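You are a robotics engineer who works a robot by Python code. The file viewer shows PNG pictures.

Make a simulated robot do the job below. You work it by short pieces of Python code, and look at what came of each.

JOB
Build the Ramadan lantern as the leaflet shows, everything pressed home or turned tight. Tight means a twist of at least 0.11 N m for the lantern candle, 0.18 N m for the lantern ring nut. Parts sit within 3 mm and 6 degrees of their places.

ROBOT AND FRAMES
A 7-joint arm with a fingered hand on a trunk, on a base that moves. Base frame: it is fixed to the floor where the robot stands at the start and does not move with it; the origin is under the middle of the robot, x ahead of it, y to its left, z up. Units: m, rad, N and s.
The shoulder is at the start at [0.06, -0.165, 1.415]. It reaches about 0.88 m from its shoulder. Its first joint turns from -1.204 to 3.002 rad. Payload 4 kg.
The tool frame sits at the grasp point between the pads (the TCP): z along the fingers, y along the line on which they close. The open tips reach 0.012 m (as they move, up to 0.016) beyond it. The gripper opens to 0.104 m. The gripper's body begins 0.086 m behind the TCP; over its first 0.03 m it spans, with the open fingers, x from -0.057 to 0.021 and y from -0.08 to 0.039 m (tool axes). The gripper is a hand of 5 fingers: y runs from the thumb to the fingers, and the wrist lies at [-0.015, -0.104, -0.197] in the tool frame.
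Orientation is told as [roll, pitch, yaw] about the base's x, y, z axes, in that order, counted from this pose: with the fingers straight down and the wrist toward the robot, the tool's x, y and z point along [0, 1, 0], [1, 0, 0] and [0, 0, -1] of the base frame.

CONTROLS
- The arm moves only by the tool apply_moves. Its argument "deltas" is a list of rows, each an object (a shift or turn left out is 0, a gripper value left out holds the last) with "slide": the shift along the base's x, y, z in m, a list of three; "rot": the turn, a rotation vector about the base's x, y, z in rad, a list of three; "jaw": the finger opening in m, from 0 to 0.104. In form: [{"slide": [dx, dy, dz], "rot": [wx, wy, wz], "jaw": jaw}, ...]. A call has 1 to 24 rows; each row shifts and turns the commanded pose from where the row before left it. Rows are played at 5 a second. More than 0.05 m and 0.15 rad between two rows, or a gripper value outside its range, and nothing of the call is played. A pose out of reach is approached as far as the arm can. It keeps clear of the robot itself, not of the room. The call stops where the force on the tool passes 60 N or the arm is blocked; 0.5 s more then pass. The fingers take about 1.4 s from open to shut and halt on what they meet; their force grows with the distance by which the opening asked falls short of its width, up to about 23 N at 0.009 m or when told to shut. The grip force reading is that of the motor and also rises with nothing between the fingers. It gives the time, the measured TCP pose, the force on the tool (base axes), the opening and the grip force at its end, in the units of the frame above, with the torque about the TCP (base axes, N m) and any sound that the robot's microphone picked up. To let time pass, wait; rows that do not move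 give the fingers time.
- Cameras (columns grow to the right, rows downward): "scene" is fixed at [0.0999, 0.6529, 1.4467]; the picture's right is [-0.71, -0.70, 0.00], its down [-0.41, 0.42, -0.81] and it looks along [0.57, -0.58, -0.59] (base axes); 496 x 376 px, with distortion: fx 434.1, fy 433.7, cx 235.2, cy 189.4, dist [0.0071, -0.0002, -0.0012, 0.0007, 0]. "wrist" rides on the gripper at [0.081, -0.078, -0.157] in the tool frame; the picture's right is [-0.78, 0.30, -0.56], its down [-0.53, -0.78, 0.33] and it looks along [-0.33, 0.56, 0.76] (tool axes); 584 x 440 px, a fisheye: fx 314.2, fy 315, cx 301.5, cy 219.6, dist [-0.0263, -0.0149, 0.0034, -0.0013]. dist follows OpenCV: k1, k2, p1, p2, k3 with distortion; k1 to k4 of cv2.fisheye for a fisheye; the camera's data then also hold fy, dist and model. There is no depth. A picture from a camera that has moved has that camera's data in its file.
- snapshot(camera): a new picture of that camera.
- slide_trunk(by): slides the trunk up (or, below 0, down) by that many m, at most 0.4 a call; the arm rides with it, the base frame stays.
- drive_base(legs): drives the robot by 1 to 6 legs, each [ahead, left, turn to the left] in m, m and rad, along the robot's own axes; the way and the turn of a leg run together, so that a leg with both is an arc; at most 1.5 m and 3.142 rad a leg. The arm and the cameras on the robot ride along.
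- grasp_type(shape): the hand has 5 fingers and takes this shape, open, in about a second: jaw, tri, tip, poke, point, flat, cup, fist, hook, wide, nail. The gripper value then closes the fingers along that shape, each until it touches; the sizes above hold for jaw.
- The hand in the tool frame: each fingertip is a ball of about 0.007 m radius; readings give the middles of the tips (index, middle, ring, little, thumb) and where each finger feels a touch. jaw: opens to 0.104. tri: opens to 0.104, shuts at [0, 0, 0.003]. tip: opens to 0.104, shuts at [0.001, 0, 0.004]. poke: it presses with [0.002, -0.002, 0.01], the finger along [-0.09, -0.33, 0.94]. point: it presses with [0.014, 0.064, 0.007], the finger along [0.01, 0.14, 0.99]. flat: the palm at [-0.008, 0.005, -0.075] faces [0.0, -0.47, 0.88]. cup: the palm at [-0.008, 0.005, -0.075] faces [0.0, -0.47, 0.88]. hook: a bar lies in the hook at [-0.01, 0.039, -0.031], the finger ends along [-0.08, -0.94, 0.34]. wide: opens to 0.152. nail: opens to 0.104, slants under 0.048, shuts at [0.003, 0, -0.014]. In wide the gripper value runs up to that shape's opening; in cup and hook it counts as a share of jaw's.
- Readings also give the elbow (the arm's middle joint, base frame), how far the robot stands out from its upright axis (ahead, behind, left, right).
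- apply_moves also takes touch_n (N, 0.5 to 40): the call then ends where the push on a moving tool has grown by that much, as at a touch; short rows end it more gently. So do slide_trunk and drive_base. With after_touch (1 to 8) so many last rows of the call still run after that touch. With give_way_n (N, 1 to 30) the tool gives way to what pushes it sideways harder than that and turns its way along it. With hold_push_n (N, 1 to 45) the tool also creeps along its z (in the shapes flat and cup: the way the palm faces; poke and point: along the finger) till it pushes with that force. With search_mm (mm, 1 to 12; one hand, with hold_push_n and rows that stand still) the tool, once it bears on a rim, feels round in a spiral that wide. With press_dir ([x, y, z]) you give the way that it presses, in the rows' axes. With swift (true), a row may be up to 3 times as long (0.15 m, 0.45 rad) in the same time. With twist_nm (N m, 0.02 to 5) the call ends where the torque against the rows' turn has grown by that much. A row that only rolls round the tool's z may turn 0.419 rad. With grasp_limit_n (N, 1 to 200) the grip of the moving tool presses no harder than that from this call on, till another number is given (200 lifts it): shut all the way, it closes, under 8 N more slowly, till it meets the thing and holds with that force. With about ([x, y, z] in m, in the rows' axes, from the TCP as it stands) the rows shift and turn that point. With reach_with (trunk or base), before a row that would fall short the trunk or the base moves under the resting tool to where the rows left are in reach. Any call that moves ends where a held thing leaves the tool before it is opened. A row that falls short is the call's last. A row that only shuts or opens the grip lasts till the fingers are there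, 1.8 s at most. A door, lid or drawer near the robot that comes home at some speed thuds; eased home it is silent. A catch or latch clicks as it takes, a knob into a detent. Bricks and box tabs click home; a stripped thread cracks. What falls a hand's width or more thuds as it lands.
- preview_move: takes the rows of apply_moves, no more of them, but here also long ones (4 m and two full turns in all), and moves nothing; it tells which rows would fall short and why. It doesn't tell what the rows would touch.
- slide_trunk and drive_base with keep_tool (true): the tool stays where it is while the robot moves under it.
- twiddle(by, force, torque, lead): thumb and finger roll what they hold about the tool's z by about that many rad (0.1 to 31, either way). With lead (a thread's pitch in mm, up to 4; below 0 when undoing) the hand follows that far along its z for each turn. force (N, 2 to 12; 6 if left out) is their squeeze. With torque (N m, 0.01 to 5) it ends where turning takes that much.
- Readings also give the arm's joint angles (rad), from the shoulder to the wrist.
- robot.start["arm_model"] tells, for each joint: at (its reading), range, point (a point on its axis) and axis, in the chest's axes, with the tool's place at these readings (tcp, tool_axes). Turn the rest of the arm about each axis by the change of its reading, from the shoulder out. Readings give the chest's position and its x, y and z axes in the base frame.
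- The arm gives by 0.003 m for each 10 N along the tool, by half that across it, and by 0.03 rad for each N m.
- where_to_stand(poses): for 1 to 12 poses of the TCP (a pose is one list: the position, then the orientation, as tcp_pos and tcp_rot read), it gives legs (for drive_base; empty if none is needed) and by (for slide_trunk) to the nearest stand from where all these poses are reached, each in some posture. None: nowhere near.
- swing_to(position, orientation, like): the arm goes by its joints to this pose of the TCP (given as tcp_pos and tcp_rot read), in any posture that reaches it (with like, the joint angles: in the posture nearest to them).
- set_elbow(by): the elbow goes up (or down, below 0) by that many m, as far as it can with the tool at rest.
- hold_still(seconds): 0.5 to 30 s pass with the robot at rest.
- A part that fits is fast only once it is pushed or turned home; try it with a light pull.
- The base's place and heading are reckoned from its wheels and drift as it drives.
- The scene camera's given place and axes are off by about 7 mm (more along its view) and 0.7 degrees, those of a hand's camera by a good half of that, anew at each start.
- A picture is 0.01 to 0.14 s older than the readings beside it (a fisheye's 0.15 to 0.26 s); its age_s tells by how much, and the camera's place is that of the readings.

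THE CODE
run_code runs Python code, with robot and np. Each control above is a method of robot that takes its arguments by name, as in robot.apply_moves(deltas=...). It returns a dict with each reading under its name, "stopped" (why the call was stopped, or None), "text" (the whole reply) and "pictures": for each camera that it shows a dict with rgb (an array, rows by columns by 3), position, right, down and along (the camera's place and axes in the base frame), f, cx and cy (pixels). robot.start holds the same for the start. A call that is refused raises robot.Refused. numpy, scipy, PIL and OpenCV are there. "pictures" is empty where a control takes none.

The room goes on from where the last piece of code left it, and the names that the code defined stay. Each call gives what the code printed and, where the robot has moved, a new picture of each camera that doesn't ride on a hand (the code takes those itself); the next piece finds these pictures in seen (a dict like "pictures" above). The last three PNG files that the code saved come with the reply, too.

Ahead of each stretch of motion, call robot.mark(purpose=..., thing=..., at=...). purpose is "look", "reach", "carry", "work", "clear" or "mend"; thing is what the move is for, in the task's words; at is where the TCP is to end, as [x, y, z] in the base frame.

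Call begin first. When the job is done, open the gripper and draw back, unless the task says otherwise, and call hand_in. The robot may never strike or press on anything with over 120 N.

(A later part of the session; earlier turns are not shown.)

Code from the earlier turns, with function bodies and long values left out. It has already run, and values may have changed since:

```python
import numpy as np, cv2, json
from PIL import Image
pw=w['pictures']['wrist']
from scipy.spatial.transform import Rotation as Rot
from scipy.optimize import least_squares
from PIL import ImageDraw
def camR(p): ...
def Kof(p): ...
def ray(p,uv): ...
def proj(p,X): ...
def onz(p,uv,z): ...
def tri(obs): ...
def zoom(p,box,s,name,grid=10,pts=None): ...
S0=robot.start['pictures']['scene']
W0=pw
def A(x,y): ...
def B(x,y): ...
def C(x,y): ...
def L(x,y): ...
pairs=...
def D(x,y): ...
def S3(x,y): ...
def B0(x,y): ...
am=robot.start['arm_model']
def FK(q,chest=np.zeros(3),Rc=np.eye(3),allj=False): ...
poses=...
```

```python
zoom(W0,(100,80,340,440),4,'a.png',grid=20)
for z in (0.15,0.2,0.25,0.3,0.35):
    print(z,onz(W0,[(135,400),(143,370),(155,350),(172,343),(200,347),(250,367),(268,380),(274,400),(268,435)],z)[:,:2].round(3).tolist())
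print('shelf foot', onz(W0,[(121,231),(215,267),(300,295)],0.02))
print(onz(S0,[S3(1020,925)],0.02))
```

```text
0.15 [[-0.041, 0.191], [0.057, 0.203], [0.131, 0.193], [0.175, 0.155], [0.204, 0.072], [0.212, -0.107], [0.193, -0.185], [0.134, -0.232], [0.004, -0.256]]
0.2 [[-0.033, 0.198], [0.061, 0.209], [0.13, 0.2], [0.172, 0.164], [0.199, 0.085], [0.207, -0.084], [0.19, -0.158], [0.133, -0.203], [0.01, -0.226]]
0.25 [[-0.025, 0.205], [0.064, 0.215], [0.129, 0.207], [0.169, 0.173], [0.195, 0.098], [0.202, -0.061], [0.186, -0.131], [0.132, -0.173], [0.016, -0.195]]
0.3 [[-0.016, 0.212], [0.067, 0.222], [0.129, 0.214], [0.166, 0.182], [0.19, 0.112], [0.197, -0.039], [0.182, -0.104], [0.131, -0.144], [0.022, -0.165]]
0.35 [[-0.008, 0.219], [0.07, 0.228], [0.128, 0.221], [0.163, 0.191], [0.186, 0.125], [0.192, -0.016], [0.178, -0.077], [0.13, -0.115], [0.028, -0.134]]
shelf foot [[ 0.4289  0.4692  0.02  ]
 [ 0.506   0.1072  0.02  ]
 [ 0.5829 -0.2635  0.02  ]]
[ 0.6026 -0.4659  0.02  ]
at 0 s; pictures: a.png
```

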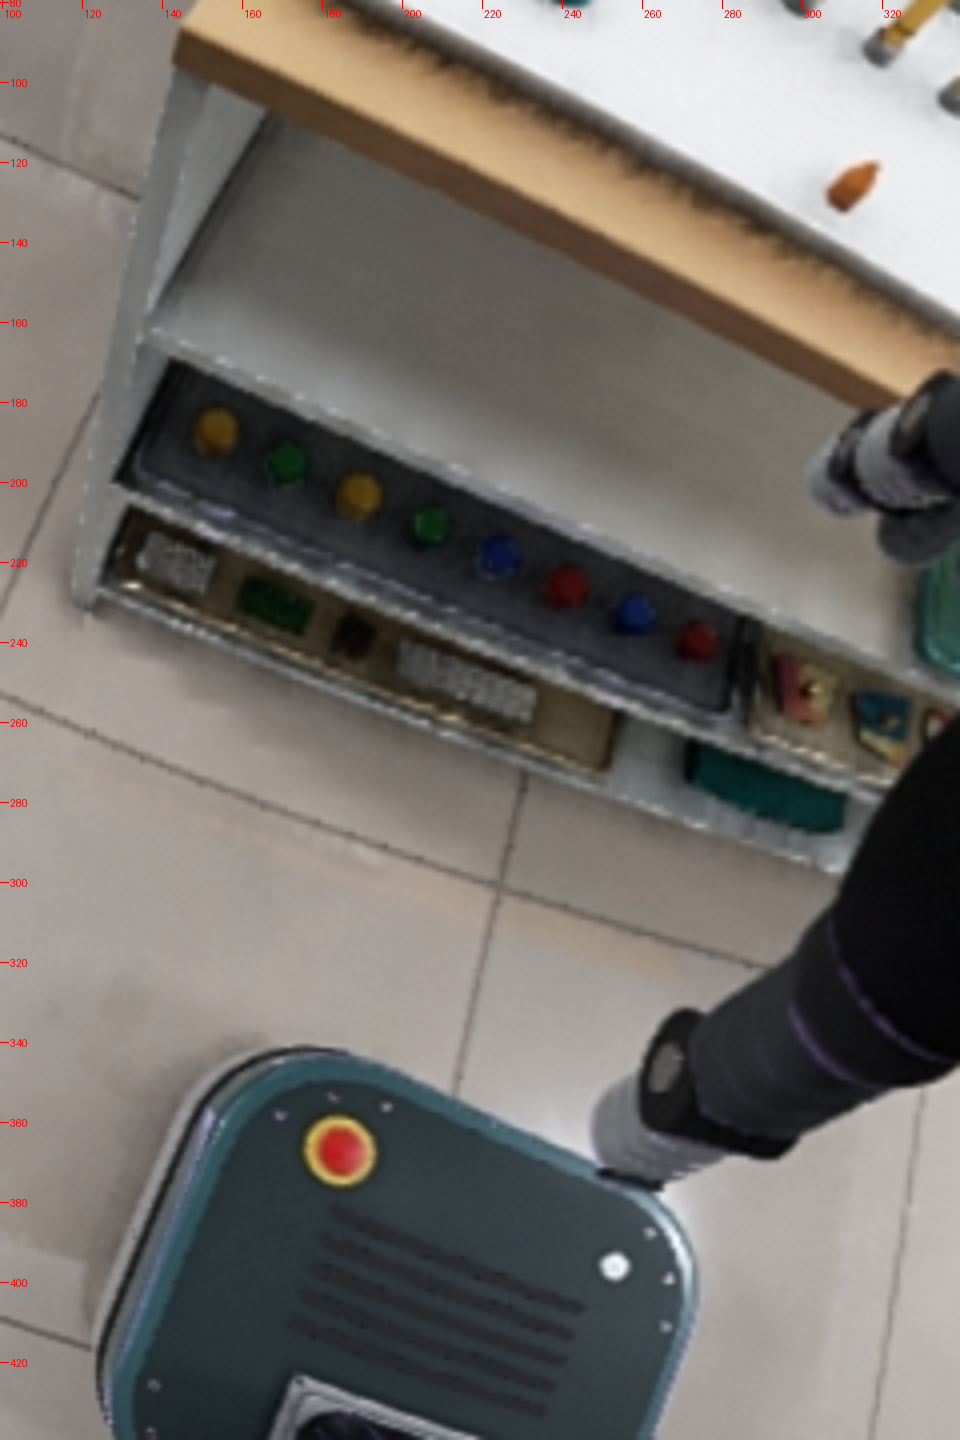

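```python
R0=np.array([[0,1,0],[1,0,0],[0,0,-1.]]).T
def Rrpy(rpy): return Rot.from_euler('xyz',rpy).as_matrix()@R0
def Rz(a): return Rot.from_rotvec([0,0,a]).as_matrix()
rng_=np.array(am['range'])
def IK(P,Rt,chest,Rc,q0,wq=0.02,qref=None):
    qref=q0 if qref is None else qref
    def f(q):
        p,R=FK(q,chest,Rc)
        return np.r_[(p-P)*10,Rot.from_matrix(R@Rt.T).as_rotvec()*2,wq*(q-qref)]
    s=least_squares(f,np.clip(q0,rng_[:,0]+.06,rng_[:,1]-.06),bounds=(rng_[:,0]+.05,rng_[:,1]-.05),max_nfev=60)
    p,R,J=FK(s.x,chest,Rc,True)
    return s.x,np.linalg.norm(p-P),J
nU=np.array([np.cos(np.radians(10.4)),np.sin(np.radians(10.4))]); nV=np.array([-nU[1],nU[0]])
keys={'batt':([0.556,0.4275,0.775],45),'candle':([0.81,0.464,0.765],40),'pane1':([0.74,0.445,0.835],10),'post1':([0.646,0.434,0.835],40),'ring':([0.87,0.32,0.74],10),'dome':([1.026,0.17,0.79],10),'base':([0.732,-0.362,0.78],-30),'baseA':([0.77,-0.30,0.86],71),'baseB':([0.78,-0.41,0.86],-49),'top':([0.732,-0.362,1.0],-30)}
import time
t0=time.time()
for hd in (25,45,60):
  for v in (-0.05,0.05):
    for zc in (1.15,):
        c=0.235*nU+v*nV; chest=np.r_[c,zc]; Rc=Rz(np.radians(hd))
        print('hd',hd,'v',v,'z',zc,c)
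        for k,(P,yw) in keys.items():
            q,e,J=IK(np.array(P),Rrpy([0,0,np.radians(yw)]),chest,Rc,np.array([0.6,0.4,-0.8,1.3,1.2,1.0,-0.8]))
            print('   ',k,'err %.3f'%e,q.round(2),'elb',J[3].round(2))
print(time.time()-t0)
```

```text
hd 25 v -0.05 z 1.15 [ 0.2402 -0.0068]
    batt err 0.005 [ 0.36 -0.35 -0.86  1.48  2.81  1.39 -2.59] elb [0.42 0.04 0.86]
    candle err 0.022 [ 0.79 -0.35 -0.51  0.77  2.81  0.88 -2.59] elb [0.53 0.08 0.94]
    pane1 err 0.018 [ 0.79 -0.35 -0.71  1.07  2.81  1.45 -2.11] elb [0.52 0.09 0.94]
    post1 err 0.012 [ 0.52 -0.35 -0.74  1.44  2.81  1.42 -2.59] elb [0.46 0.06 0.89]
    ring err 0.000 [ 0.8  -0.23 -0.34  0.83  2.81  1.15 -2.4 ] elb [0.55 0.05 0.93]
    dome err 0.000 [ 1.03 -0.06  0.17  0.59  2.81  0.98 -2.88] elb [0.63 0.01 0.99]
    base err 0.029 [-1.1   0.9   0.43  2.12  2.81  0.97 -1.34] elb [ 0.32 -0.45  1.04]
    baseA err 0.000 [-0.55  2.28 -0.75  1.63  0.69  0.87  0.73] elb [ 0.59 -0.32  1.32]
    baseB err 0.005 [ 0.31  0.29  0.94  1.93  2.81  1.7  -2.95] elb [ 0.51 -0.19  0.85]
    top err 0.035 [ 0.26  0.39  0.73  2.31  2.81  1.96 -2.95] elb [ 0.51 -0.22  0.86]
hd 25 v 0.05 z 1.15 [0.2221 0.0916]
    batt err 0.000 [ 0.13 -0.29 -0.66  1.8   2.81  1.46 -2.91] elb [0.35 0.09 0.83]
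    candle err 0.003 [ 0.71 -0.35 -0.2   0.97  2.81  1.08 -2.95] elb [0.5  0.17 0.92]
    pane1 err 0.000 [ 0.68 -0.27 -0.55  1.32  2.81  1.6  -2.34] elb [0.5  0.15 0.91]
    post1 err 0.002 [ 0.36 -0.35 -0.5   1.71  2.81  1.55 -2.94] elb [0.41 0.14 0.86]
    ring err 0.000 [ 0.61 -0.15 -0.13  1.17  2.81  1.21 -2.68] elb [0.51 0.1  0.89]
    dome err 0.000 [ 1.08  0.46 -0.94  0.78  0.66 -0.95  0.57] elb [ 0.66 -0.04  1.01]
    base err 0.034 [-1.1   0.85  0.57  1.84  2.81  0.66 -1.35] elb [ 0.29 -0.35  1.04]
    baseA err 0.000 [-0.59  2.11 -0.79  1.26  0.53  1.1   0.82] elb [ 0.56 -0.26  1.28]
    baseB err 0.010 [ 0.36  0.47  1.02  1.63  2.81  1.57 -2.95] elb [ 0.52 -0.14  0.88]
    top err 0.036 [ 0.35  0.59  0.81  2.    2.81  1.96 -2.95] elb [ 0.53 -0.17  0.9 ]
hd 45 v -0.05 z 1.15 [ 0.2402 -0.0068]
    batt err 0.000 [ 0.32 -0.19 -0.54  1.68  2.81  1.5  -2.64] elb [0.43 0.06 0.84]
    candle err 0.001 [ 0.8  -0.21  0.08  0.92  2.81  1.09 -2.95] elb [0.53 0.15 0.93]
    pane1 err 0.000 [ 0.76 -0.16 -0.35  1.24  2.74  1.61 -2.24] elb [0.53 0.13 0.92]
    post1 err 0.000 [ 0.5  -0.25 -0.31  1.61  2.81  1.56 -2.79] elb [0.46 0.1  0.87]
    ring err 0.000 [ 0.6   0.03 -0.05  1.22  2.81  1.29 -2.49] elb [0.55 0.06 0.88]
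    dome err 0.000 [ 1.21  0.88 -1.46  1.04  0.89 -0.9   1.04] elb [ 0.73 -0.1   1.07]
    base err 0.031 [-1.1   0.3   0.73  2.12  2.81  0.92 -1.66] elb [ 0.28 -0.36  0.99]
    baseA err 0.000 [-0.25  2.17 -1.45  1.61  0.87  1.05  0.52] elb [ 0.64 -0.26  1.32]
    baseB err 0.011 [ 0.12  0.39  1.39  1.93  2.81  1.68 -2.95] elb [ 0.53 -0.16  0.85]
    top err 0.041 [ 0.    0.47  1.21  2.32  2.81  1.96 -2.95] elb [ 0.52 -0.2   0.85]
hd 45 v 0.05 z 1.15 [0.2221 0.0916]
    batt err 0.000 [ 0.08 -0.15 -0.38  2.01  2.81  1.52 -2.87] elb [0.37 0.09 0.82]
    candle err 0.022 [ 1.63  0.52 -2.52  1.19  2.81  0.01 -0.32] elb [0.71 0.12 1.15]
    pane1 err 0.000 [ 0.57  0.01 -0.29  1.61  2.81  1.72 -2.37] elb [0.52 0.16 0.87]
    post1 err 0.002 [ 0.31 -0.19 -0.2   1.93  2.81  1.64 -2.95] elb [0.42 0.15 0.84]
    ring err 0.000 [ 0.45  0.    0.25  1.46  2.81  1.29 -2.8 ] elb [0.5  0.13 0.85]
    dome err 0.000 [ 0.78  0.98 -0.74  1.12  0.74 -0.98  0.72] elb [ 0.68 -0.07  1.02]
    base err 0.036 [-1.1   0.32  0.87  1.82  2.81  0.6  -1.62] elb [ 0.27 -0.27  0.99]
    baseA err 0.000 [-0.22  1.98 -1.62  1.2   0.85  1.31  0.59] elb [ 0.62 -0.19  1.26]
    baseB err 0.040 [-1.1   0.44  0.97  1.82  2.81  0.86 -1.45] elb [ 0.31 -0.28  1.  ]
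    top err 0.042 [-0.01  0.67  1.36  1.98  2.81  1.93 -2.95] elb [ 0.54 -0.14  0.9 ]
hd 60 v -0.05 z 1.15 [ 0.2402 -0.0068]
    batt err 0.000 [ 0.24 -0.07 -0.32  1.86  2.81  1.55 -2.64] elb [0.44 0.06 0.83]
    candle err 0.004 [ 0.67 -0.03  0.23  1.19  2.81  1.2  -2.95] elb [0.52 0.16 0.9 ]
    pane1 err 0.000 [ 0.65  0.11 -0.21  1.47  2.81  1.72 -2.24] elb [0.55 0.14 0.89]
    post1 err 0.000 [ 0.43 -0.11 -0.07  1.8   2.81  1.63 -2.82] elb [0.46 0.12 0.85]
    ring err 0.000 [ 0.45  0.15  0.27  1.42  2.81  1.34 -2.58] elb [0.54 0.08 0.86]
    dome err 0.000 [ 1.13  1.27 -1.49  1.21  0.94 -0.84  1.15] elb [ 0.74 -0.1   1.1 ]
    base err 0.033 [-1.1  -0.02  0.93  2.05  2.81  0.8  -1.72] elb [ 0.27 -0.3   0.99]
    baseA err 0.000 [-0.22  2.02 -1.95  1.52  1.15  1.36  0.35] elb [ 0.7  -0.18  1.28]
    baseB err 0.015 [-0.05  0.44  1.75  1.86  2.81  1.64 -2.95] elb [ 0.54 -0.13  0.85]
    top err 0.044 [-0.19  0.48  1.59  2.25  2.81  1.96 -2.95] elb [ 0.54 -0.17  0.86]
hd 60 v 0.05 z 1.15 [0.2221 0.0916]
    batt err 0.000 [-0.01 -0.13 -0.11  2.16  2.81  1.53 -2.9 ] elb [0.36 0.1  0.81]
    candle err 0.025 [ 1.65  0.94 -2.52  1.42  2.81  0.21 -0.47] elb [0.73 0.11 1.15]
    pane1 err 0.000 [ 0.44  0.16 -0.03  1.79  2.81  1.78 -2.42] elb [0.52 0.17 0.85]
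    post1 err 0.004 [ 0.24 -0.09  0.04  2.09  2.81  1.69 -2.95] elb [0.42 0.16 0.83]
    ring err 0.000 [ 0.38  0.04  0.62  1.61  2.81  1.3  -2.94] elb [0.49 0.17 0.84]
    dome err 0.000 [-1.    1.94  0.09  1.24  1.3  -0.36  1.29] elb [0.73 0.   1.2 ]
    base err 0.037 [-1.1   0.05  1.06  1.72  2.81  0.46 -1.66] elb [ 0.27 -0.21  0.99]
    baseA err 0.000 [-0.4   1.68 -2.21  1.05  1.48  1.76  0.45] elb [ 0.69 -0.11  1.17]
    baseB err 0.040 [-1.1   0.18  1.16  1.72  2.81  0.78 -1.53] elb [ 0.32 -0.23  0.99]
    top err 0.045 [-0.27  0.65  1.78  1.9   2.81  1.86 -2.95] elb [ 0.55 -0.11  0.9 ]
6.754864692687988
at 0 s; pictures: none, as the robot has not moved
```

```python
qn=np.array([0.5,0.8,-0.8,1.3,0.6,-1.0,0.3])
for hd in (25,45):
  for v in (-0.05,0.05):
    for zc in (1.12,1.2):
        c=0.235*nU+v*nV; chest=np.r_[c,zc]; Rc=Rz(np.radians(hd))
        print('hd',hd,'v',v,'z',zc,c)
        for k,(P,yw) in keys.items():
            q,e,J=IK(np.array(P),Rrpy([0,0,np.radians(yw)]),chest,Rc,qn)
            print('   ',k,'err %.3f'%e,q.round(2),'elb',J[3].round(2))
```

```text
hd 25 v -0.05 z 1.12 [ 0.2402 -0.0068]
    batt err 0.000 [ 0.69 -0.21 -1.11  1.49  0.07 -1.52  0.84] elb [0.52 0.04 0.87]
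    candle err 0.000 [ 1.2  -0.35 -1.02  0.34  0.53 -0.85  0.5 ] elb [0.58 0.11 1.02]
    pane1 err 0.000 [ 1.09 -0.33 -0.96  0.87  0.12 -1.53  1.17] elb [0.57 0.1  0.98]
    post1 err 0.000 [ 0.9  -0.19 -1.    1.36  0.22 -1.53  0.81] elb [0.57 0.05 0.92]
    ring err 0.000 [ 0.96 -0.01 -0.89  0.91  0.15 -1.25  1.  ] elb [0.61 0.01 0.93]
    dome err 0.000 [ 1.14  0.23 -0.8   0.67  0.44 -1.05  0.61] elb [ 0.67 -0.06  0.99]
    base err 0.000 [-0.39  0.47  0.83  2.11  0.36 -1.5   0.5 ] elb [ 0.34 -0.33  0.84]
    baseA err 0.000 [-0.09  0.84  0.79  1.65  1.4  -1.86 -1.03] elb [ 0.47 -0.37  0.9 ]
    baseB err 0.000 [-0.09  0.66  0.82  1.96  0.19 -1.81  0.64] elb [ 0.45 -0.33  0.86]
    top err 0.000 [ 1.08  2.19 -1.05  2.18  1.27 -1.19  1.15] elb [ 0.34 -0.46  1.22]
hd 25 v -0.05 z 1.2 [ 0.2402 -0.0068]
    batt err 0.000 [ 0.58 -0.2  -1.13  1.34 -0.03 -1.32  0.85] elb [0.5  0.03 0.93]
    candle err 0.014 [ 1.15 -0.35 -1.5   0.24  0.88 -0.61  0.61] elb [0.57 0.11 1.07]
    pane1 err 0.000 [ 1.01 -0.35 -1.01  0.72  0.06 -1.35  1.22] elb [0.55 0.1  1.04]
    post1 err 0.000 [ 0.78 -0.18 -1.03  1.26  0.12 -1.36  0.82] elb [0.55 0.04 0.97]
    ring err 0.000 [ 0.93 -0.08 -0.94  0.64  0.11 -1.01  1.06] elb [0.6  0.03 1.01]
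    dome err 0.000 [ 1.13  0.11 -0.84  0.33  0.46 -0.78  0.57] elb [ 0.66 -0.02  1.07]
    base err 0.000 [ 0.49  1.75 -1.45  1.97  0.28 -0.76  2.14] elb [ 0.49 -0.44  1.24]
    baseA err 0.000 [-0.22  0.81  0.7   1.58  1.41 -1.64 -1.16] elb [ 0.44 -0.38  0.98]
    baseB err 0.000 [-0.23  0.59  0.75  1.88  0.19 -1.58  0.76] elb [ 0.41 -0.33  0.93]
    top err 0.000 [-0.15  0.68  0.97  2.21  0.48 -1.96  0.44] elb [ 0.44 -0.35  0.95]
hd 25 v 0.05 z 1.12 [0.2221 0.0916]
    batt err 0.000 [ 0.59  0.05 -1.06  1.85  0.1  -1.61  0.79] elb [0.52 0.05 0.84]
    candle err 0.000 [ 0.96  0.02 -0.9   1.02  0.41 -1.13  0.52] elb [0.6  0.1  0.94]
    pane1 err 0.000 [ 0.92 -0.05 -0.9   1.35  0.1  -1.7   1.09] elb [0.58 0.11 0.93]
    post1 err 0.000 [ 0.8   0.07 -0.96  1.73  0.27 -1.64  0.79] elb [0.58 0.07 0.89]
    ring err 0.000 [ 0.82  0.24 -0.81  1.23  0.2  -1.32  0.92] elb [0.6  0.01 0.9 ]
    dome err 0.000 [ 1.05  0.44 -0.73  0.84  0.53 -1.07  0.5 ] elb [ 0.65 -0.03  0.98]
    base err 0.000 [-0.39  0.57  1.    1.84  0.5  -1.38  0.3 ] elb [ 0.34 -0.25  0.86]
    baseA err 0.000 [-0.02  0.96  0.86  1.29  1.35 -1.93 -1.32] elb [ 0.48 -0.29  0.94]
    baseB err 0.000 [-0.09  0.76  0.96  1.67  0.27 -1.63  0.47] elb [ 0.44 -0.26  0.89]
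    top err 0.000 [-0.15  0.94  1.18  1.9   0.62 -1.96  0.28] elb [ 0.45 -0.3   0.94]
hd 25 v 0.05 z 1.2 [0.2221 0.0916]
    batt err 0.000 [ 0.46  0.06 -1.08  1.71 -0.01 -1.4   0.78] elb [0.49 0.03 0.9 ]
    candle err 0.000 [ 0.9  -0.04 -0.92  0.82  0.36 -0.92  0.5 ] elb [0.58 0.11 1.  ]
    pane1 err 0.000 [ 0.81 -0.05 -0.93  1.25  0.02 -1.53  1.13] elb [0.56 0.11 0.98]
    post1 err 0.000 [ 0.67  0.08 -0.98  1.63  0.16 -1.46  0.77] elb [0.55 0.05 0.94]
    ring err 0.000 [ 0.76  0.19 -0.83  1.04  0.13 -1.11  0.95] elb [0.59 0.03 0.97]
    dome err 0.000 [ 1.01  0.36 -0.75  0.62  0.52 -0.85  0.47] elb [ 0.65 -0.01  1.04]
    base err 0.000 [ 0.73  1.79 -1.7   1.7   0.35 -0.46  1.99] elb [ 0.45 -0.35  1.24]
    baseA err 0.000 [-0.13  0.93  0.76  1.2   1.4  -1.73 -1.44] elb [ 0.45 -0.29  1.01]
    baseB err 0.000 [-0.23  0.72  0.88  1.59  0.3  -1.41  0.6 ] elb [ 0.41 -0.26  0.96]
    top err 0.000 [-0.07  0.71  1.13  1.93  0.45 -1.85  0.14] elb [ 0.44 -0.25  0.95]
hd 45 v -0.05 z 1.12 [ 0.2402 -0.0068]
    batt err 0.000 [ 0.65  0.12 -0.93  1.73  0.08 -1.64  0.94] elb [0.57 0.05 0.86]
    candle err 0.000 [ 0.97  0.21 -0.82  1.    0.38 -1.15  0.66] elb [0.64 0.08 0.94]
    pane1 err 0.000 [ 0.97  0.11 -0.81  1.27  0.1  -1.73  1.21] elb [0.62 0.11 0.94]
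    post1 err 0.000 [ 0.83  0.2  -0.84  1.64  0.24 -1.66  0.91] elb [0.62 0.06 0.9 ]
    ring err 0.000 [ 0.77  0.43 -0.7   1.28  0.19 -1.4   1.08] elb [ 0.65 -0.01  0.91]
    dome err 0.000 [ 0.86  0.74 -0.6   1.09  0.51 -1.18  0.73] elb [ 0.7  -0.09  0.96]
    base err 0.000 [ 1.33  2.43 -2.04  2.09  0.56 -0.73  1.57] elb [ 0.4  -0.42  1.17]
    baseA err 0.000 [-0.49  0.69  1.43  1.64  1.41 -1.96 -1.14] elb [ 0.48 -0.33  0.9 ]
    baseB err 0.000 [ 1.07  2.36 -1.7   1.95  0.96 -0.88  1.64] elb [ 0.44 -0.4   1.23]
    top err 0.000 [-0.81  0.7   1.77  2.16  0.86 -1.96  0.55] elb [ 0.44 -0.37  0.95]
hd 45 v -0.05 z 1.2 [ 0.2402 -0.0068]
    batt err 0.000 [ 0.54  0.12 -0.95  1.59 -0.02 -1.43  0.96] elb [0.55 0.03 0.91]
    candle err 0.000 [ 0.92  0.14 -0.84  0.79  0.33 -0.94  0.67] elb [0.62 0.09 1.01]
    pane1 err 0.000 [ 0.87  0.1  -0.83  1.16  0.05 -1.56  1.26] elb [0.6  0.1  0.99]
    post1 err 0.000 [ 0.71  0.19 -0.87  1.55  0.14 -1.49  0.92] elb [0.6  0.05 0.95]
    ring err 0.000 [ 0.72  0.37 -0.73  1.09  0.12 -1.2   1.13] elb [ 0.64 -0.    0.97]
    dome err 0.000 [ 0.8   0.67 -0.63  0.93  0.46 -0.99  0.75] elb [ 0.69 -0.08  1.02]
    base err 0.000 [ 1.38  2.24 -2.31  1.95  0.25 -0.66  1.94] elb [ 0.45 -0.42  1.22]
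    baseA err 0.000 [ 1.88  2.32 -2.    1.56  2.   -1.16 -1.35] elb [ 0.44 -0.41  1.13]
    baseB err 0.000 [ 1.09  2.21 -1.92  1.88  0.74 -0.78  1.89] elb [ 0.48 -0.4   1.28]
    top err 0.016 [ 1.84  2.52 -1.57  2.14  0.97 -1.5   0.88] elb [ 0.37 -0.41  1.13]
hd 45 v 0.05 z 1.12 [0.2221 0.0916]
    batt err 0.000 [ 0.49  0.35 -0.86  2.06  0.11 -1.69  0.92] elb [0.57 0.06 0.84]
    candle err 0.000 [ 0.81  0.47 -0.74  1.36  0.44 -1.23  0.65] elb [0.65 0.08 0.92]
    pane1 err 0.000 [ 0.8   0.34 -0.71  1.64  0.14 -1.83  1.16] elb [0.63 0.12 0.9 ]
    post1 err 0.000 [ 0.69  0.44 -0.76  1.96  0.32 -1.72  0.9 ] elb [0.62 0.07 0.89]
    ring err 0.000 [ 0.6   0.66 -0.59  1.51  0.29 -1.38  1.04] elb [ 0.64 -0.    0.9 ]
    dome err 0.000 [ 0.72  0.94 -0.52  1.16  0.66 -1.1   0.64] elb [ 0.68 -0.07  0.97]
    base err 0.000 [ 0.06  2.1  -1.78  1.78  2.33  0.44  0.54] elb [ 0.59 -0.21  1.27]
    baseA err 0.000 [-0.62  0.85  1.55  1.22  1.39 -1.96 -1.42] elb [ 0.49 -0.26  0.95]
    baseB err 0.000 [-0.38  0.65  1.58  1.62  0.26 -1.6   0.29] elb [ 0.47 -0.21  0.88]
    top err 0.000 [-0.57  0.78  1.86  1.84  0.62 -1.96  0.11] elb [ 0.47 -0.25  0.93]
hd 45 v 0.05 z 1.2 [0.2221 0.0916]
    batt err 0.000 [ 0.36  0.35 -0.88  1.91 -0.01 -1.47  0.93] elb [0.54 0.03 0.9 ]
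    candle err 0.000 [ 0.73  0.41 -0.76  1.21  0.37 -1.04  0.65] elb [0.63 0.09 0.97]
    pane1 err 0.000 [ 0.68  0.33 -0.73  1.54  0.06 -1.65  1.2 ] elb [0.6  0.1  0.96]
    post1 err 0.000 [ 0.55  0.43 -0.78  1.87  0.19 -1.53  0.9 ] elb [0.6  0.05 0.94]
    ring err 0.000 [ 0.53  0.59 -0.61  1.35  0.2  -1.2   1.07] elb [0.62 0.   0.96]
    dome err 0.000 [ 0.67  0.85 -0.55  1.01  0.61 -0.93  0.64] elb [ 0.67 -0.05  1.03]
    base err 0.000 [ 1.65  2.42 -2.26  1.64  0.68 -0.51  1.19] elb [ 0.38 -0.32  1.17]
    baseA err 0.000 [-0.57  0.78  1.42  1.14  1.35 -1.82 -1.56] elb [ 0.47 -0.25  1.01]
    baseB err 0.000 [-0.3   2.02 -1.52  1.55  2.43  0.24  0.93] elb [ 0.63 -0.18  1.32]
    top err 0.000 [-0.37  0.62  1.74  1.87  0.47 -1.84 -0.03] elb [ 0.46 -0.2   0.95]
at 0 s; pictures: none, as the robot has not moved
```

```python
Rt0=Rrpy([0,0,0]); P0=np.array(robot.start['tcp_pos'])
camT=Rt0.T@(W0['position']-P0); camRT=Rt0.T@camR(W0)
print(camT,camRT)
def vcam(P,Rt):
    p=dict(W0); p['position']=np.array(P)+Rt@camT; R=Rt@camRT
    p['right'],p['down'],p['along']=R.T; return p
leaf=np.array([[0.9879,0.0087,0.9933],[1.0249,-0.3931,0.9998],[0.8707,-0.4031,0.7434],[0.8327,-0.0078,0.7327]])
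def edge(c,n=12): return np.vstack([np.linspace(c[i],c[(i+1)%len(c)],n) for i in range(len(c))])
ims=[]
for cam,rpy in [((0.66,-0.2,1.03),(0,-25,5)),((0.68,-0.16,1.05),(0,-15,0)),((0.68,-0.14,1.05),(15,-15,-5)),((0.70,-0.12,1.02),(0,0,10))]:
    Rt=Rrpy(np.radians(rpy)); P=np.array(cam)-Rt@camT
    v=vcam(P,Rt); print(P)
    pts=np.vstack([proj(v,edge(leaf)),proj(v,[[0.732,-0.362,0.76]])])
    ims.append(np.array(zoom(W0,(0,0,584,440),1,'t.png',grid=0,pts=pts)))
Image.fromarray(np.vstack([np.hstack(ims[:2]),np.hstack(ims[2:])])).save('a.png')
```

```text
[ 0.0812 -0.0779 -0.1556] [[-0.7758 -0.5354 -0.334 ]
 [ 0.2971 -0.7768  0.5552]
 [-0.5567  0.3315  0.7617]]
[ 0.8029 -0.269   0.9219]
[ 0.7955 -0.2412  0.9199]
[ 0.7958 -0.1884  0.9047]
[ 0.7908 -0.1864  0.8644]
at 0 s; pictures: t.png, a.png
```

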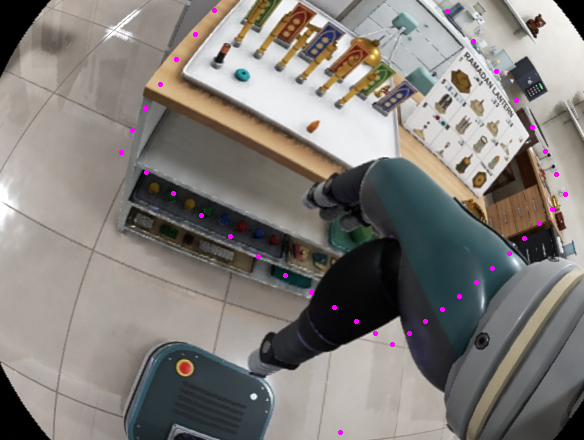

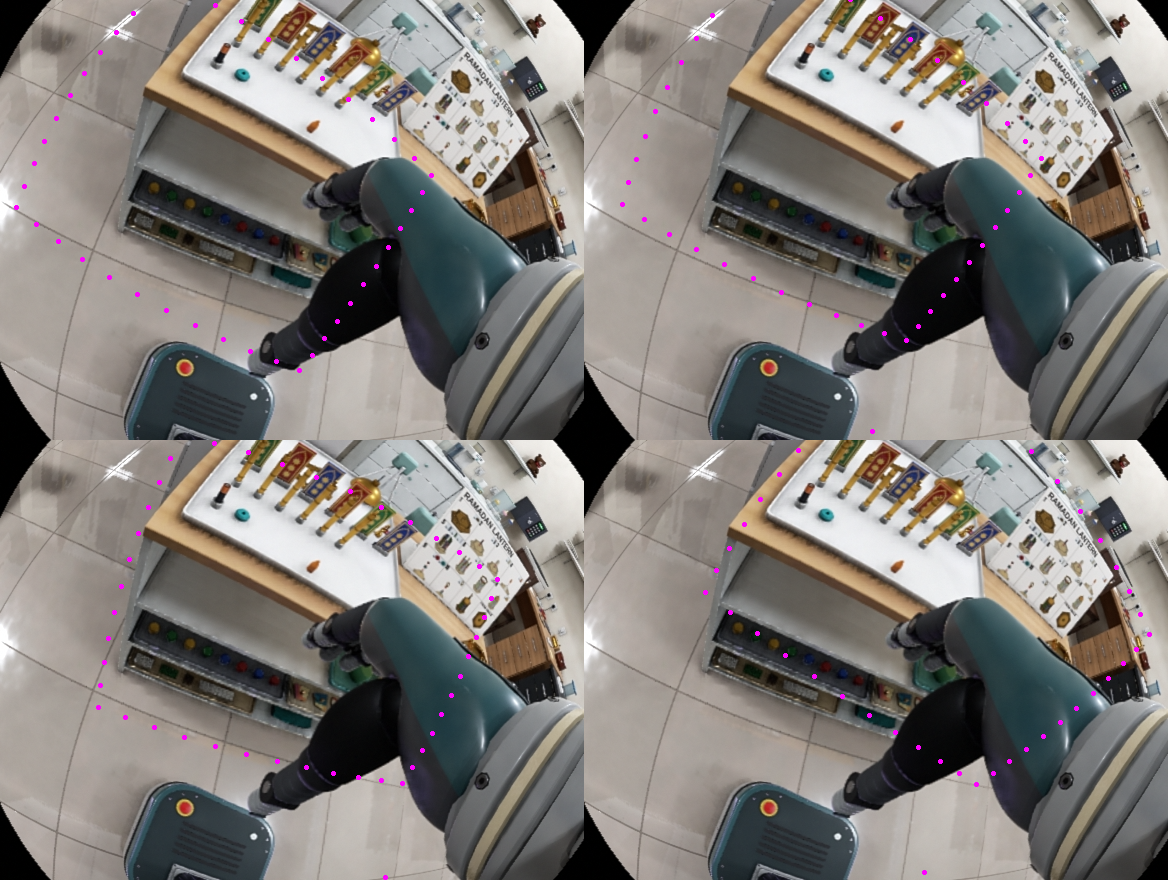

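```python
th=np.radians(25); tgt=np.array([0.2239,0.0818])-np.array(robot.start['robot x, y, heading'][:2])
V=np.array([[np.sin(th)/th,-(1-np.cos(th))/th],[(1-np.cos(th))/th,np.sin(th)/th]])
leg=np.linalg.solve(V,tgt); print(leg)
Rl=Rrpy(np.radians([0,-26,2])); Pl=np.array([0.645,-0.195,1.04])-Rl@camT
robot.mark(purpose='reach',thing='lantern parts on the table',at=[0.30,0.385,0.943])
r=robot.drive_base(legs=[[float(leg[0]),float(leg[1]),float(th)]])
print(r['text'])
PICS={'S0':S0,'W0':W0}
def wr(name=None):
    p=robot.snapshot(camera='wrist')['pictures']['wrist']
    if name: PICS[name]=p
    return p
W1=wr('W1'); zoom(W1,(0,0,584,440),2,'a.png',grid=20)
```

```text
[0.2421 0.0299]
time: 2.4
tcp_pos: [0.3064, 0.381, 0.9402]
tcp_rot: [0.002, 0.0, 0.422]
contact_force: [-0.2, -0.9, -0.6]
torque: [0.0, 0.01, -0.02]
finger_gap: 0.1033
finger_force: 0.1
shape: jaw
fingertips: [[0.0063, 0.0586, 0.0033], [-0.0115, 0.0595, 0.0036], [-0.028, 0.0595, 0.0001], [-0.0436, 0.0566, -0.0187], [-0.0005, -0.0592, 0.0031]]
joint angles: [-0.113, -0.19, -1.386, 1.632, 2.363, 1.623, -1.878]
elbow: [0.2832, 0.0126, 1.0862]
trunk travel left (down, up): [-0.91, 0.0]
robot x, y, heading: [0.225, 0.077, 0.42]
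stands out: [0.273, 0.24, 0.275, 0.24]
chest position: [0.2261, 0.0786, 1.4147]
chest axes: [[0.9122, 0.4097, -0.0006], [-0.4097, 0.9122, -0.0001], [0.0005, 0.0004, 1.0]]
at 2 s; pictures: scene, a.png
```

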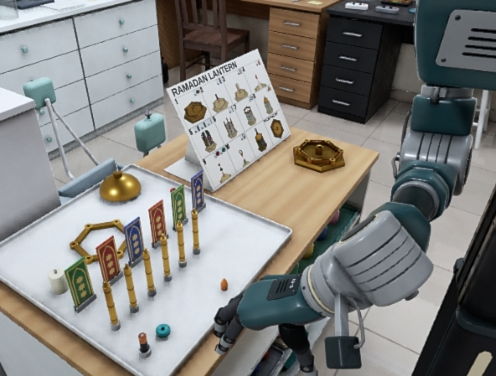

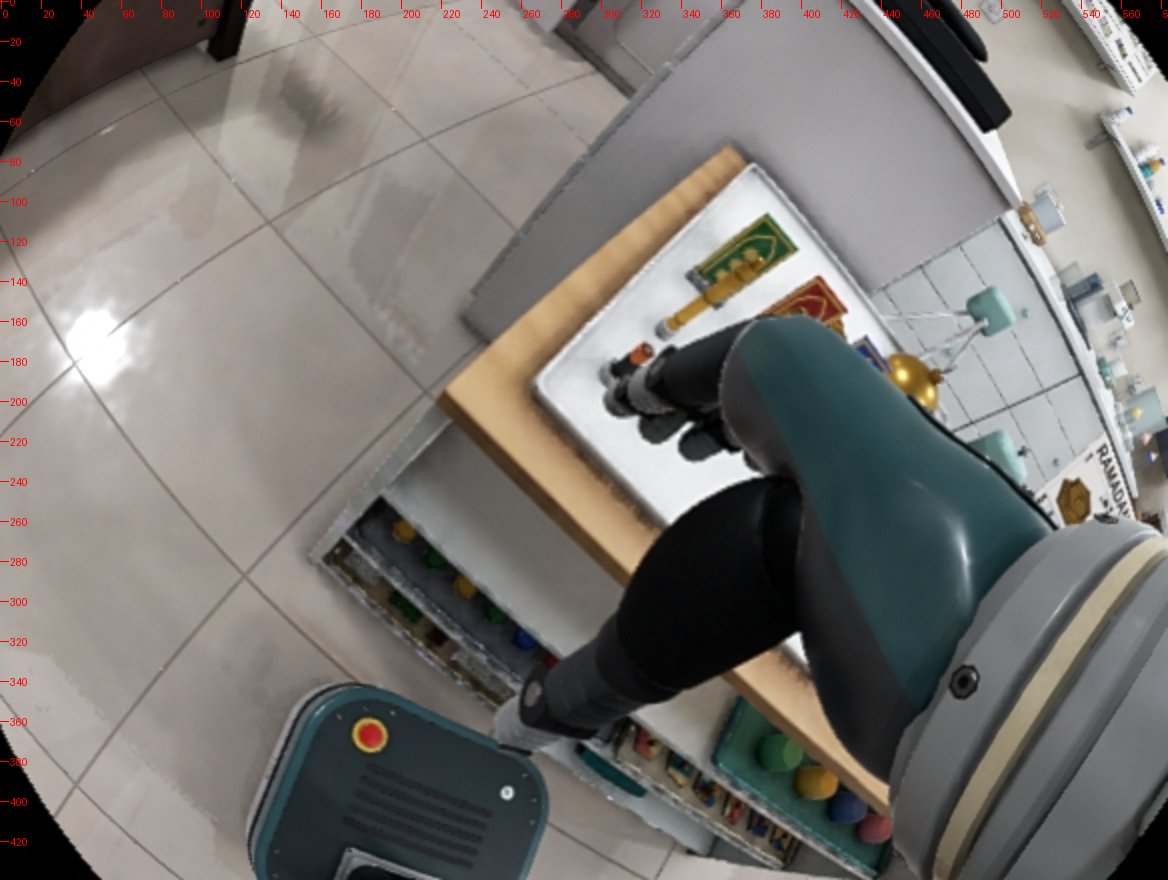

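```python
chest=np.array(r['chest position']); Rc=np.array(r['chest axes']).T
Pt=Pl+[0,0,0.23]; print(Pt)
for seed in ([0.5,0.8,-0.8,1.3,0.6,-1.0,0.3],[0.2,1.2,-0.3,1.9,0.3,-1.0,0.8],[-0.2,0.7,0.6,1.9,0.3,-1.2,0.5],[0.3,1.5,-0.8,1.9,0.3,-0.8,1.2]):
    q,e,J=IK(Pt,Rl,chest,Rc,np.array(seed)); print(q.round(2),e,J[3]-[0,0,.23],J[5]-[0,0,.23])
```

```text
[ 0.786  -0.2713  1.1643]
[-0.4   0.5   0.99  2.06  0.86 -1.02 -0.13] 3.906038213991138e-05 [ 0.3273 -0.2522  0.9132] [ 0.6064 -0.2926  1.0659]
[ 1.28  2.08 -1.81  2.06 -0.12 -0.33  1.75] 6.837703973549591e-05 [ 0.3426 -0.3859  1.2226] [ 0.6064 -0.2925  1.0661]
[-0.52  0.57  0.97  2.06  0.88 -0.92 -0.03] 2.1144974003349145e-05 [ 0.3125 -0.28    0.9383] [ 0.6063 -0.2926  1.0659]
[ 1.22  2.07 -1.78  2.06 -0.19 -0.34  1.85] 5.296572639028589e-05 [ 0.3473 -0.385   1.2308] [ 0.6064 -0.2925  1.0661]
at 2 s; pictures: none, as the robot has not moved
```

```python
robot.mark(purpose='look',thing='leaflet',at=Pl.tolist())
r=robot.swing_to(position=Pt.tolist(),orientation=np.radians([0,-26,2]).tolist(),like=[-0.55,0.65,0.97,2.06,0.88,-0.88,0.0])
print(r['text'])
if r['stopped'] is None:
    W2=wr('W2')
    r=robot.slide_trunk(by=-0.23); print(r['text'])
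    robot.hold_still(seconds=0.5)
    W3=wr('W3'); zoom(W2,(0,0,584,440),2,'b.png',grid=20); zoom(W3,(0,0,584,440),2.5,'a.png',grid=20)
```

```text
time: 7.5
tcp_pos: [0.7866, -0.2709, 1.1664]
tcp_rot: [0.001, -0.454, 0.036]
contact_force: [-0.4, 0.6, 0.3]
torque: [0.02, 0.02, 0.02]
finger_gap: 0.1039
finger_force: 0.1
shape: jaw
fingertips: [[0.0063, 0.0586, 0.0033], [-0.0115, 0.0595, 0.0036], [-0.028, 0.0595, 0.0001], [-0.0436, 0.0566, -0.0187], [-0.0005, -0.0592, 0.0031]]
joint angles: [-0.646, 0.635, 0.958, 2.072, 0.869, -0.826, 0.086]
elbow: [0.2983, -0.3039, 1.197]
trunk travel left (down, up): [-0.91, 0.0]
robot x, y, heading: [0.2253, 0.0772, 0.42]
stands out: [0.431, 0.24, 0.24, 0.614]
chest position: [0.2273, 0.0745, 1.4152]
chest axes: [[0.9122, 0.4097, 0.0], [-0.4097, 0.9122, 0.0038], [0.0016, -0.0034, 1.0]]
time: 10.9
tcp_pos: [0.7858, -0.2698, 0.9348]
tcp_rot: [0.001, -0.453, 0.038]
contact_force: [0.0, -0.4, 0.2]
torque: [-0.05, -0.01, -0.02]
finger_gap: 0.1039
finger_force: 0.0
shape: jaw
fingertips: [[0.0063, 0.0586, 0.0033], [-0.0115, 0.0595, 0.0036], [-0.028, 0.0595, 0.0001], [-0.0436, 0.0566, -0.0187], [-0.0005, -0.0592, 0.0031]]
joint angles: [-0.654, 0.642, 0.96, 2.07, 0.871, -0.817, 0.094]
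elbow: [0.2989, -0.3065, 0.9684]
trunk travel left (down, up): [-0.68, 0.23]
robot x, y, heading: [0.2253, 0.0772, 0.42]
stands out: [0.431, 0.24, 0.24, 0.614]
chest position: [0.2273, 0.0756, 1.1848]
chest axes: [[0.9122, 0.4097, 0.0], [-0.4097, 0.9122, 0.0037], [0.0015, -0.0034, 1.0]]
at 11 s; pictures: scene, b.png, a.png
```

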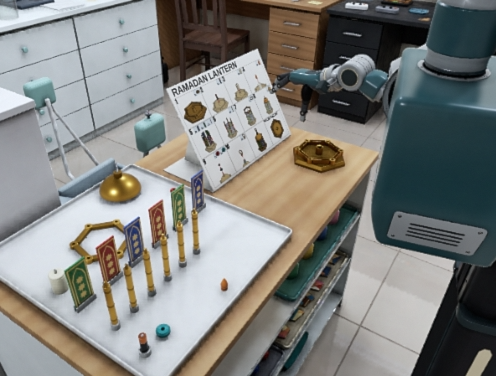

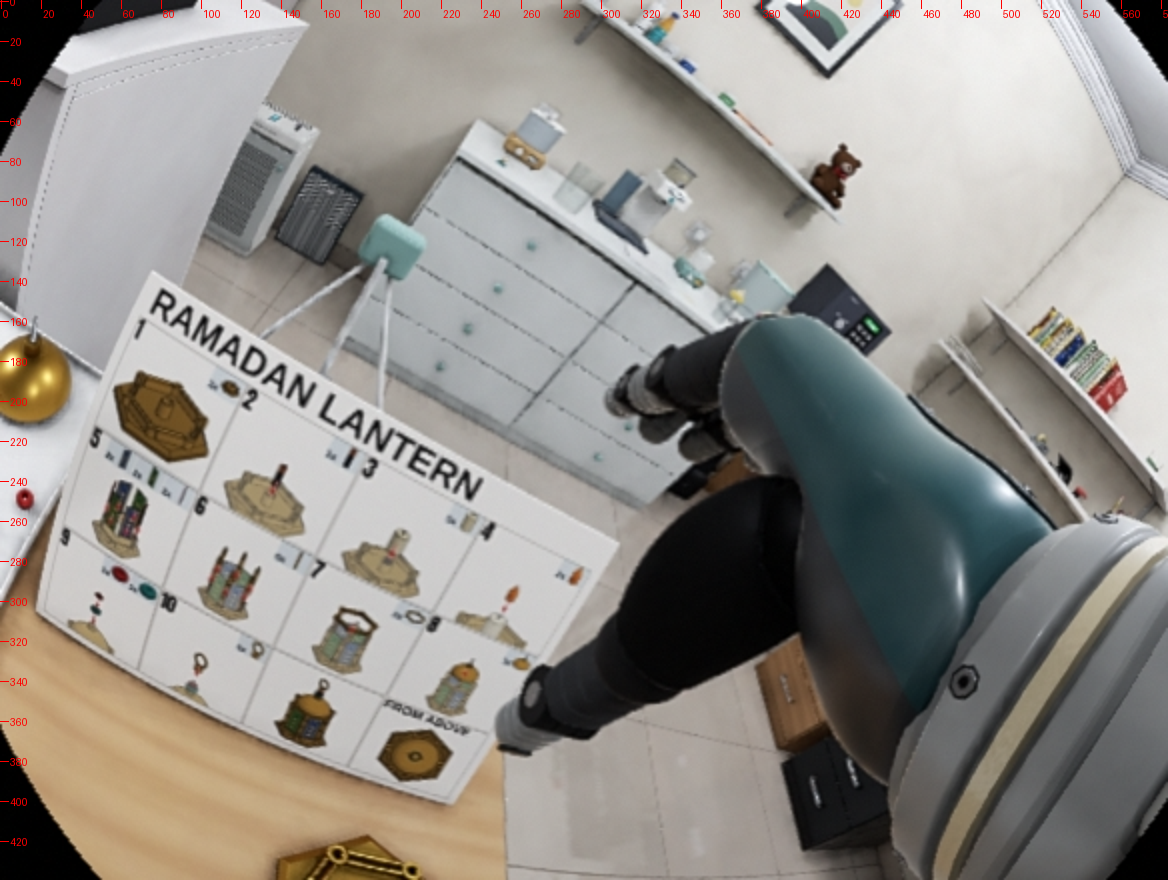

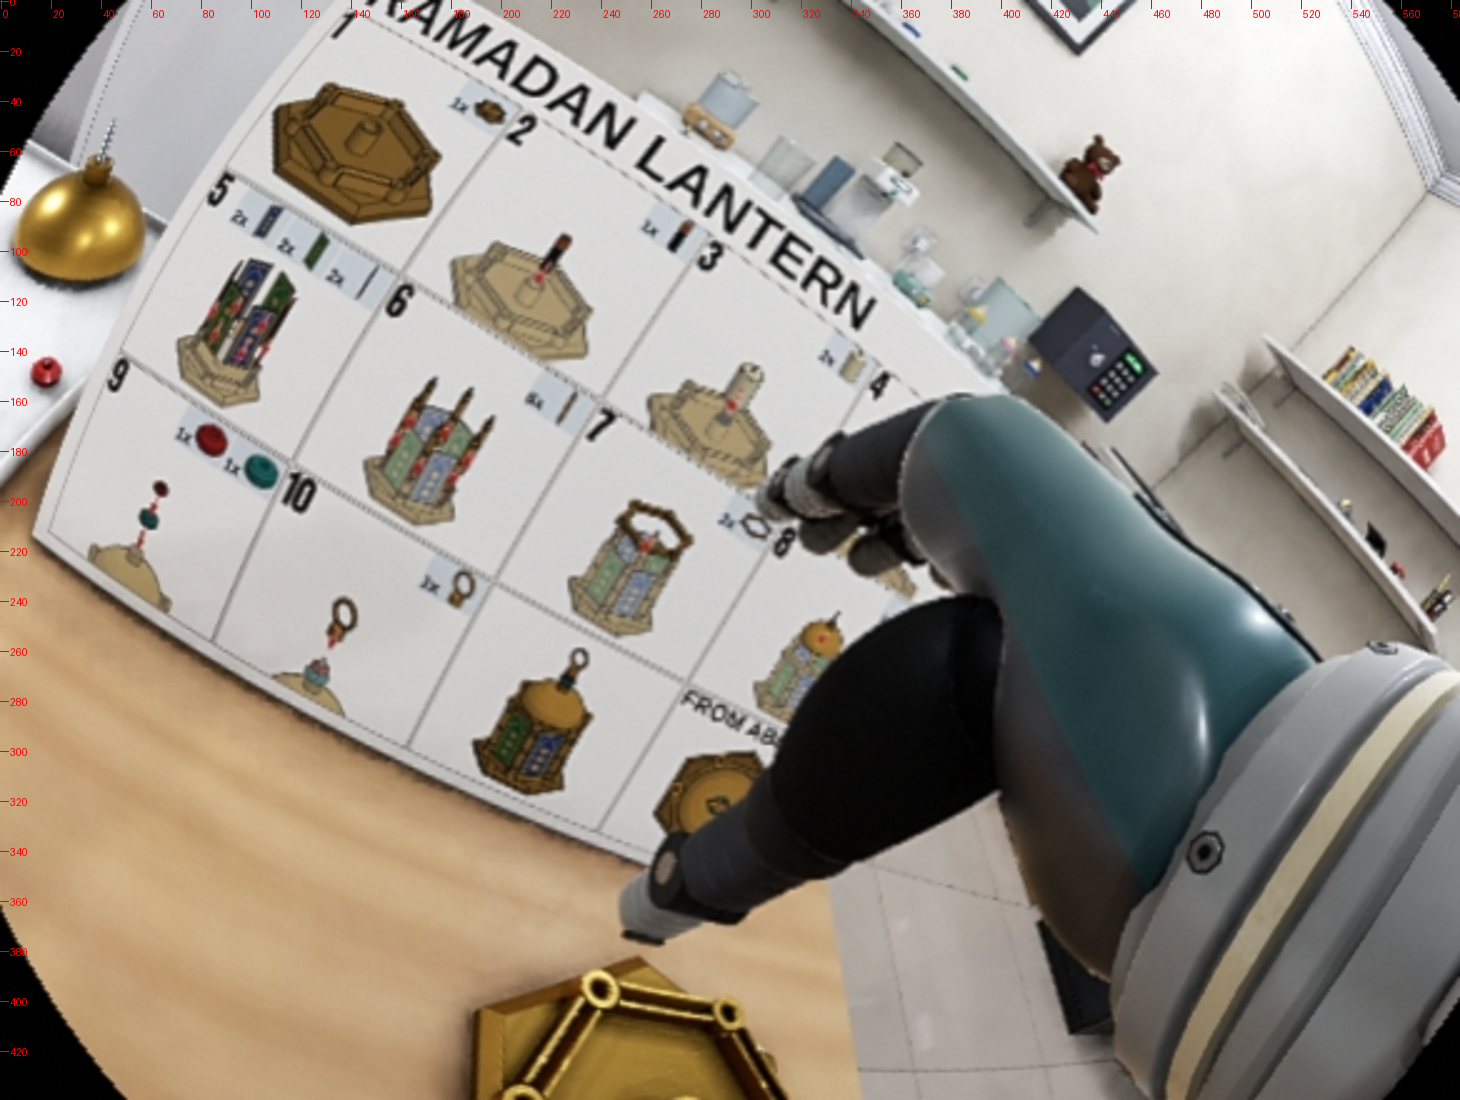

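```python
def wavg(name=None,n=5):
    ps=[robot.snapshot(camera='wrist')['pictures']['wrist'] for i in range(n)]
    p=dict(ps[-1]); p['rgb']=np.mean([x['rgb'] for x in ps],0).round().astype(np.uint8)
    if name: PICS[name]=p
    return p
W3=wavg('W3')
def rect(p,o,ex,ey,w,h,name=None,interp=cv2.INTER_CUBIC):
    gx,gy=np.meshgrid((np.arange(w)+.5)/w,(np.arange(h)+.5)/h)
    X=o+gx.reshape(-1,1)*ex+gy.reshape(-1,1)*ey
    uv=proj(p,X).astype(np.float32).reshape(h,w,2)
    im=cv2.remap(p['rgb'],uv[...,0],uv[...,1],interp)
    if name: Image.fromarray(im).save(name)
    return im
ex=leaf[1]-leaf[0]; ey=leaf[3]-leaf[0]
rect(W3,leaf[0],ex,ey,1600,1200,'a.png')
rect(W3,leaf[0]+ey*0.37,ex*0.54,ey*0.34,1600,760,'b.png')
rect(W3,leaf[0]+ey*0.37+ex*0.5,ex*0.3,ey*0.65,900,1460,'c.png')
```

```text
at 11 s; pictures: a.png, b.png, c.png
```

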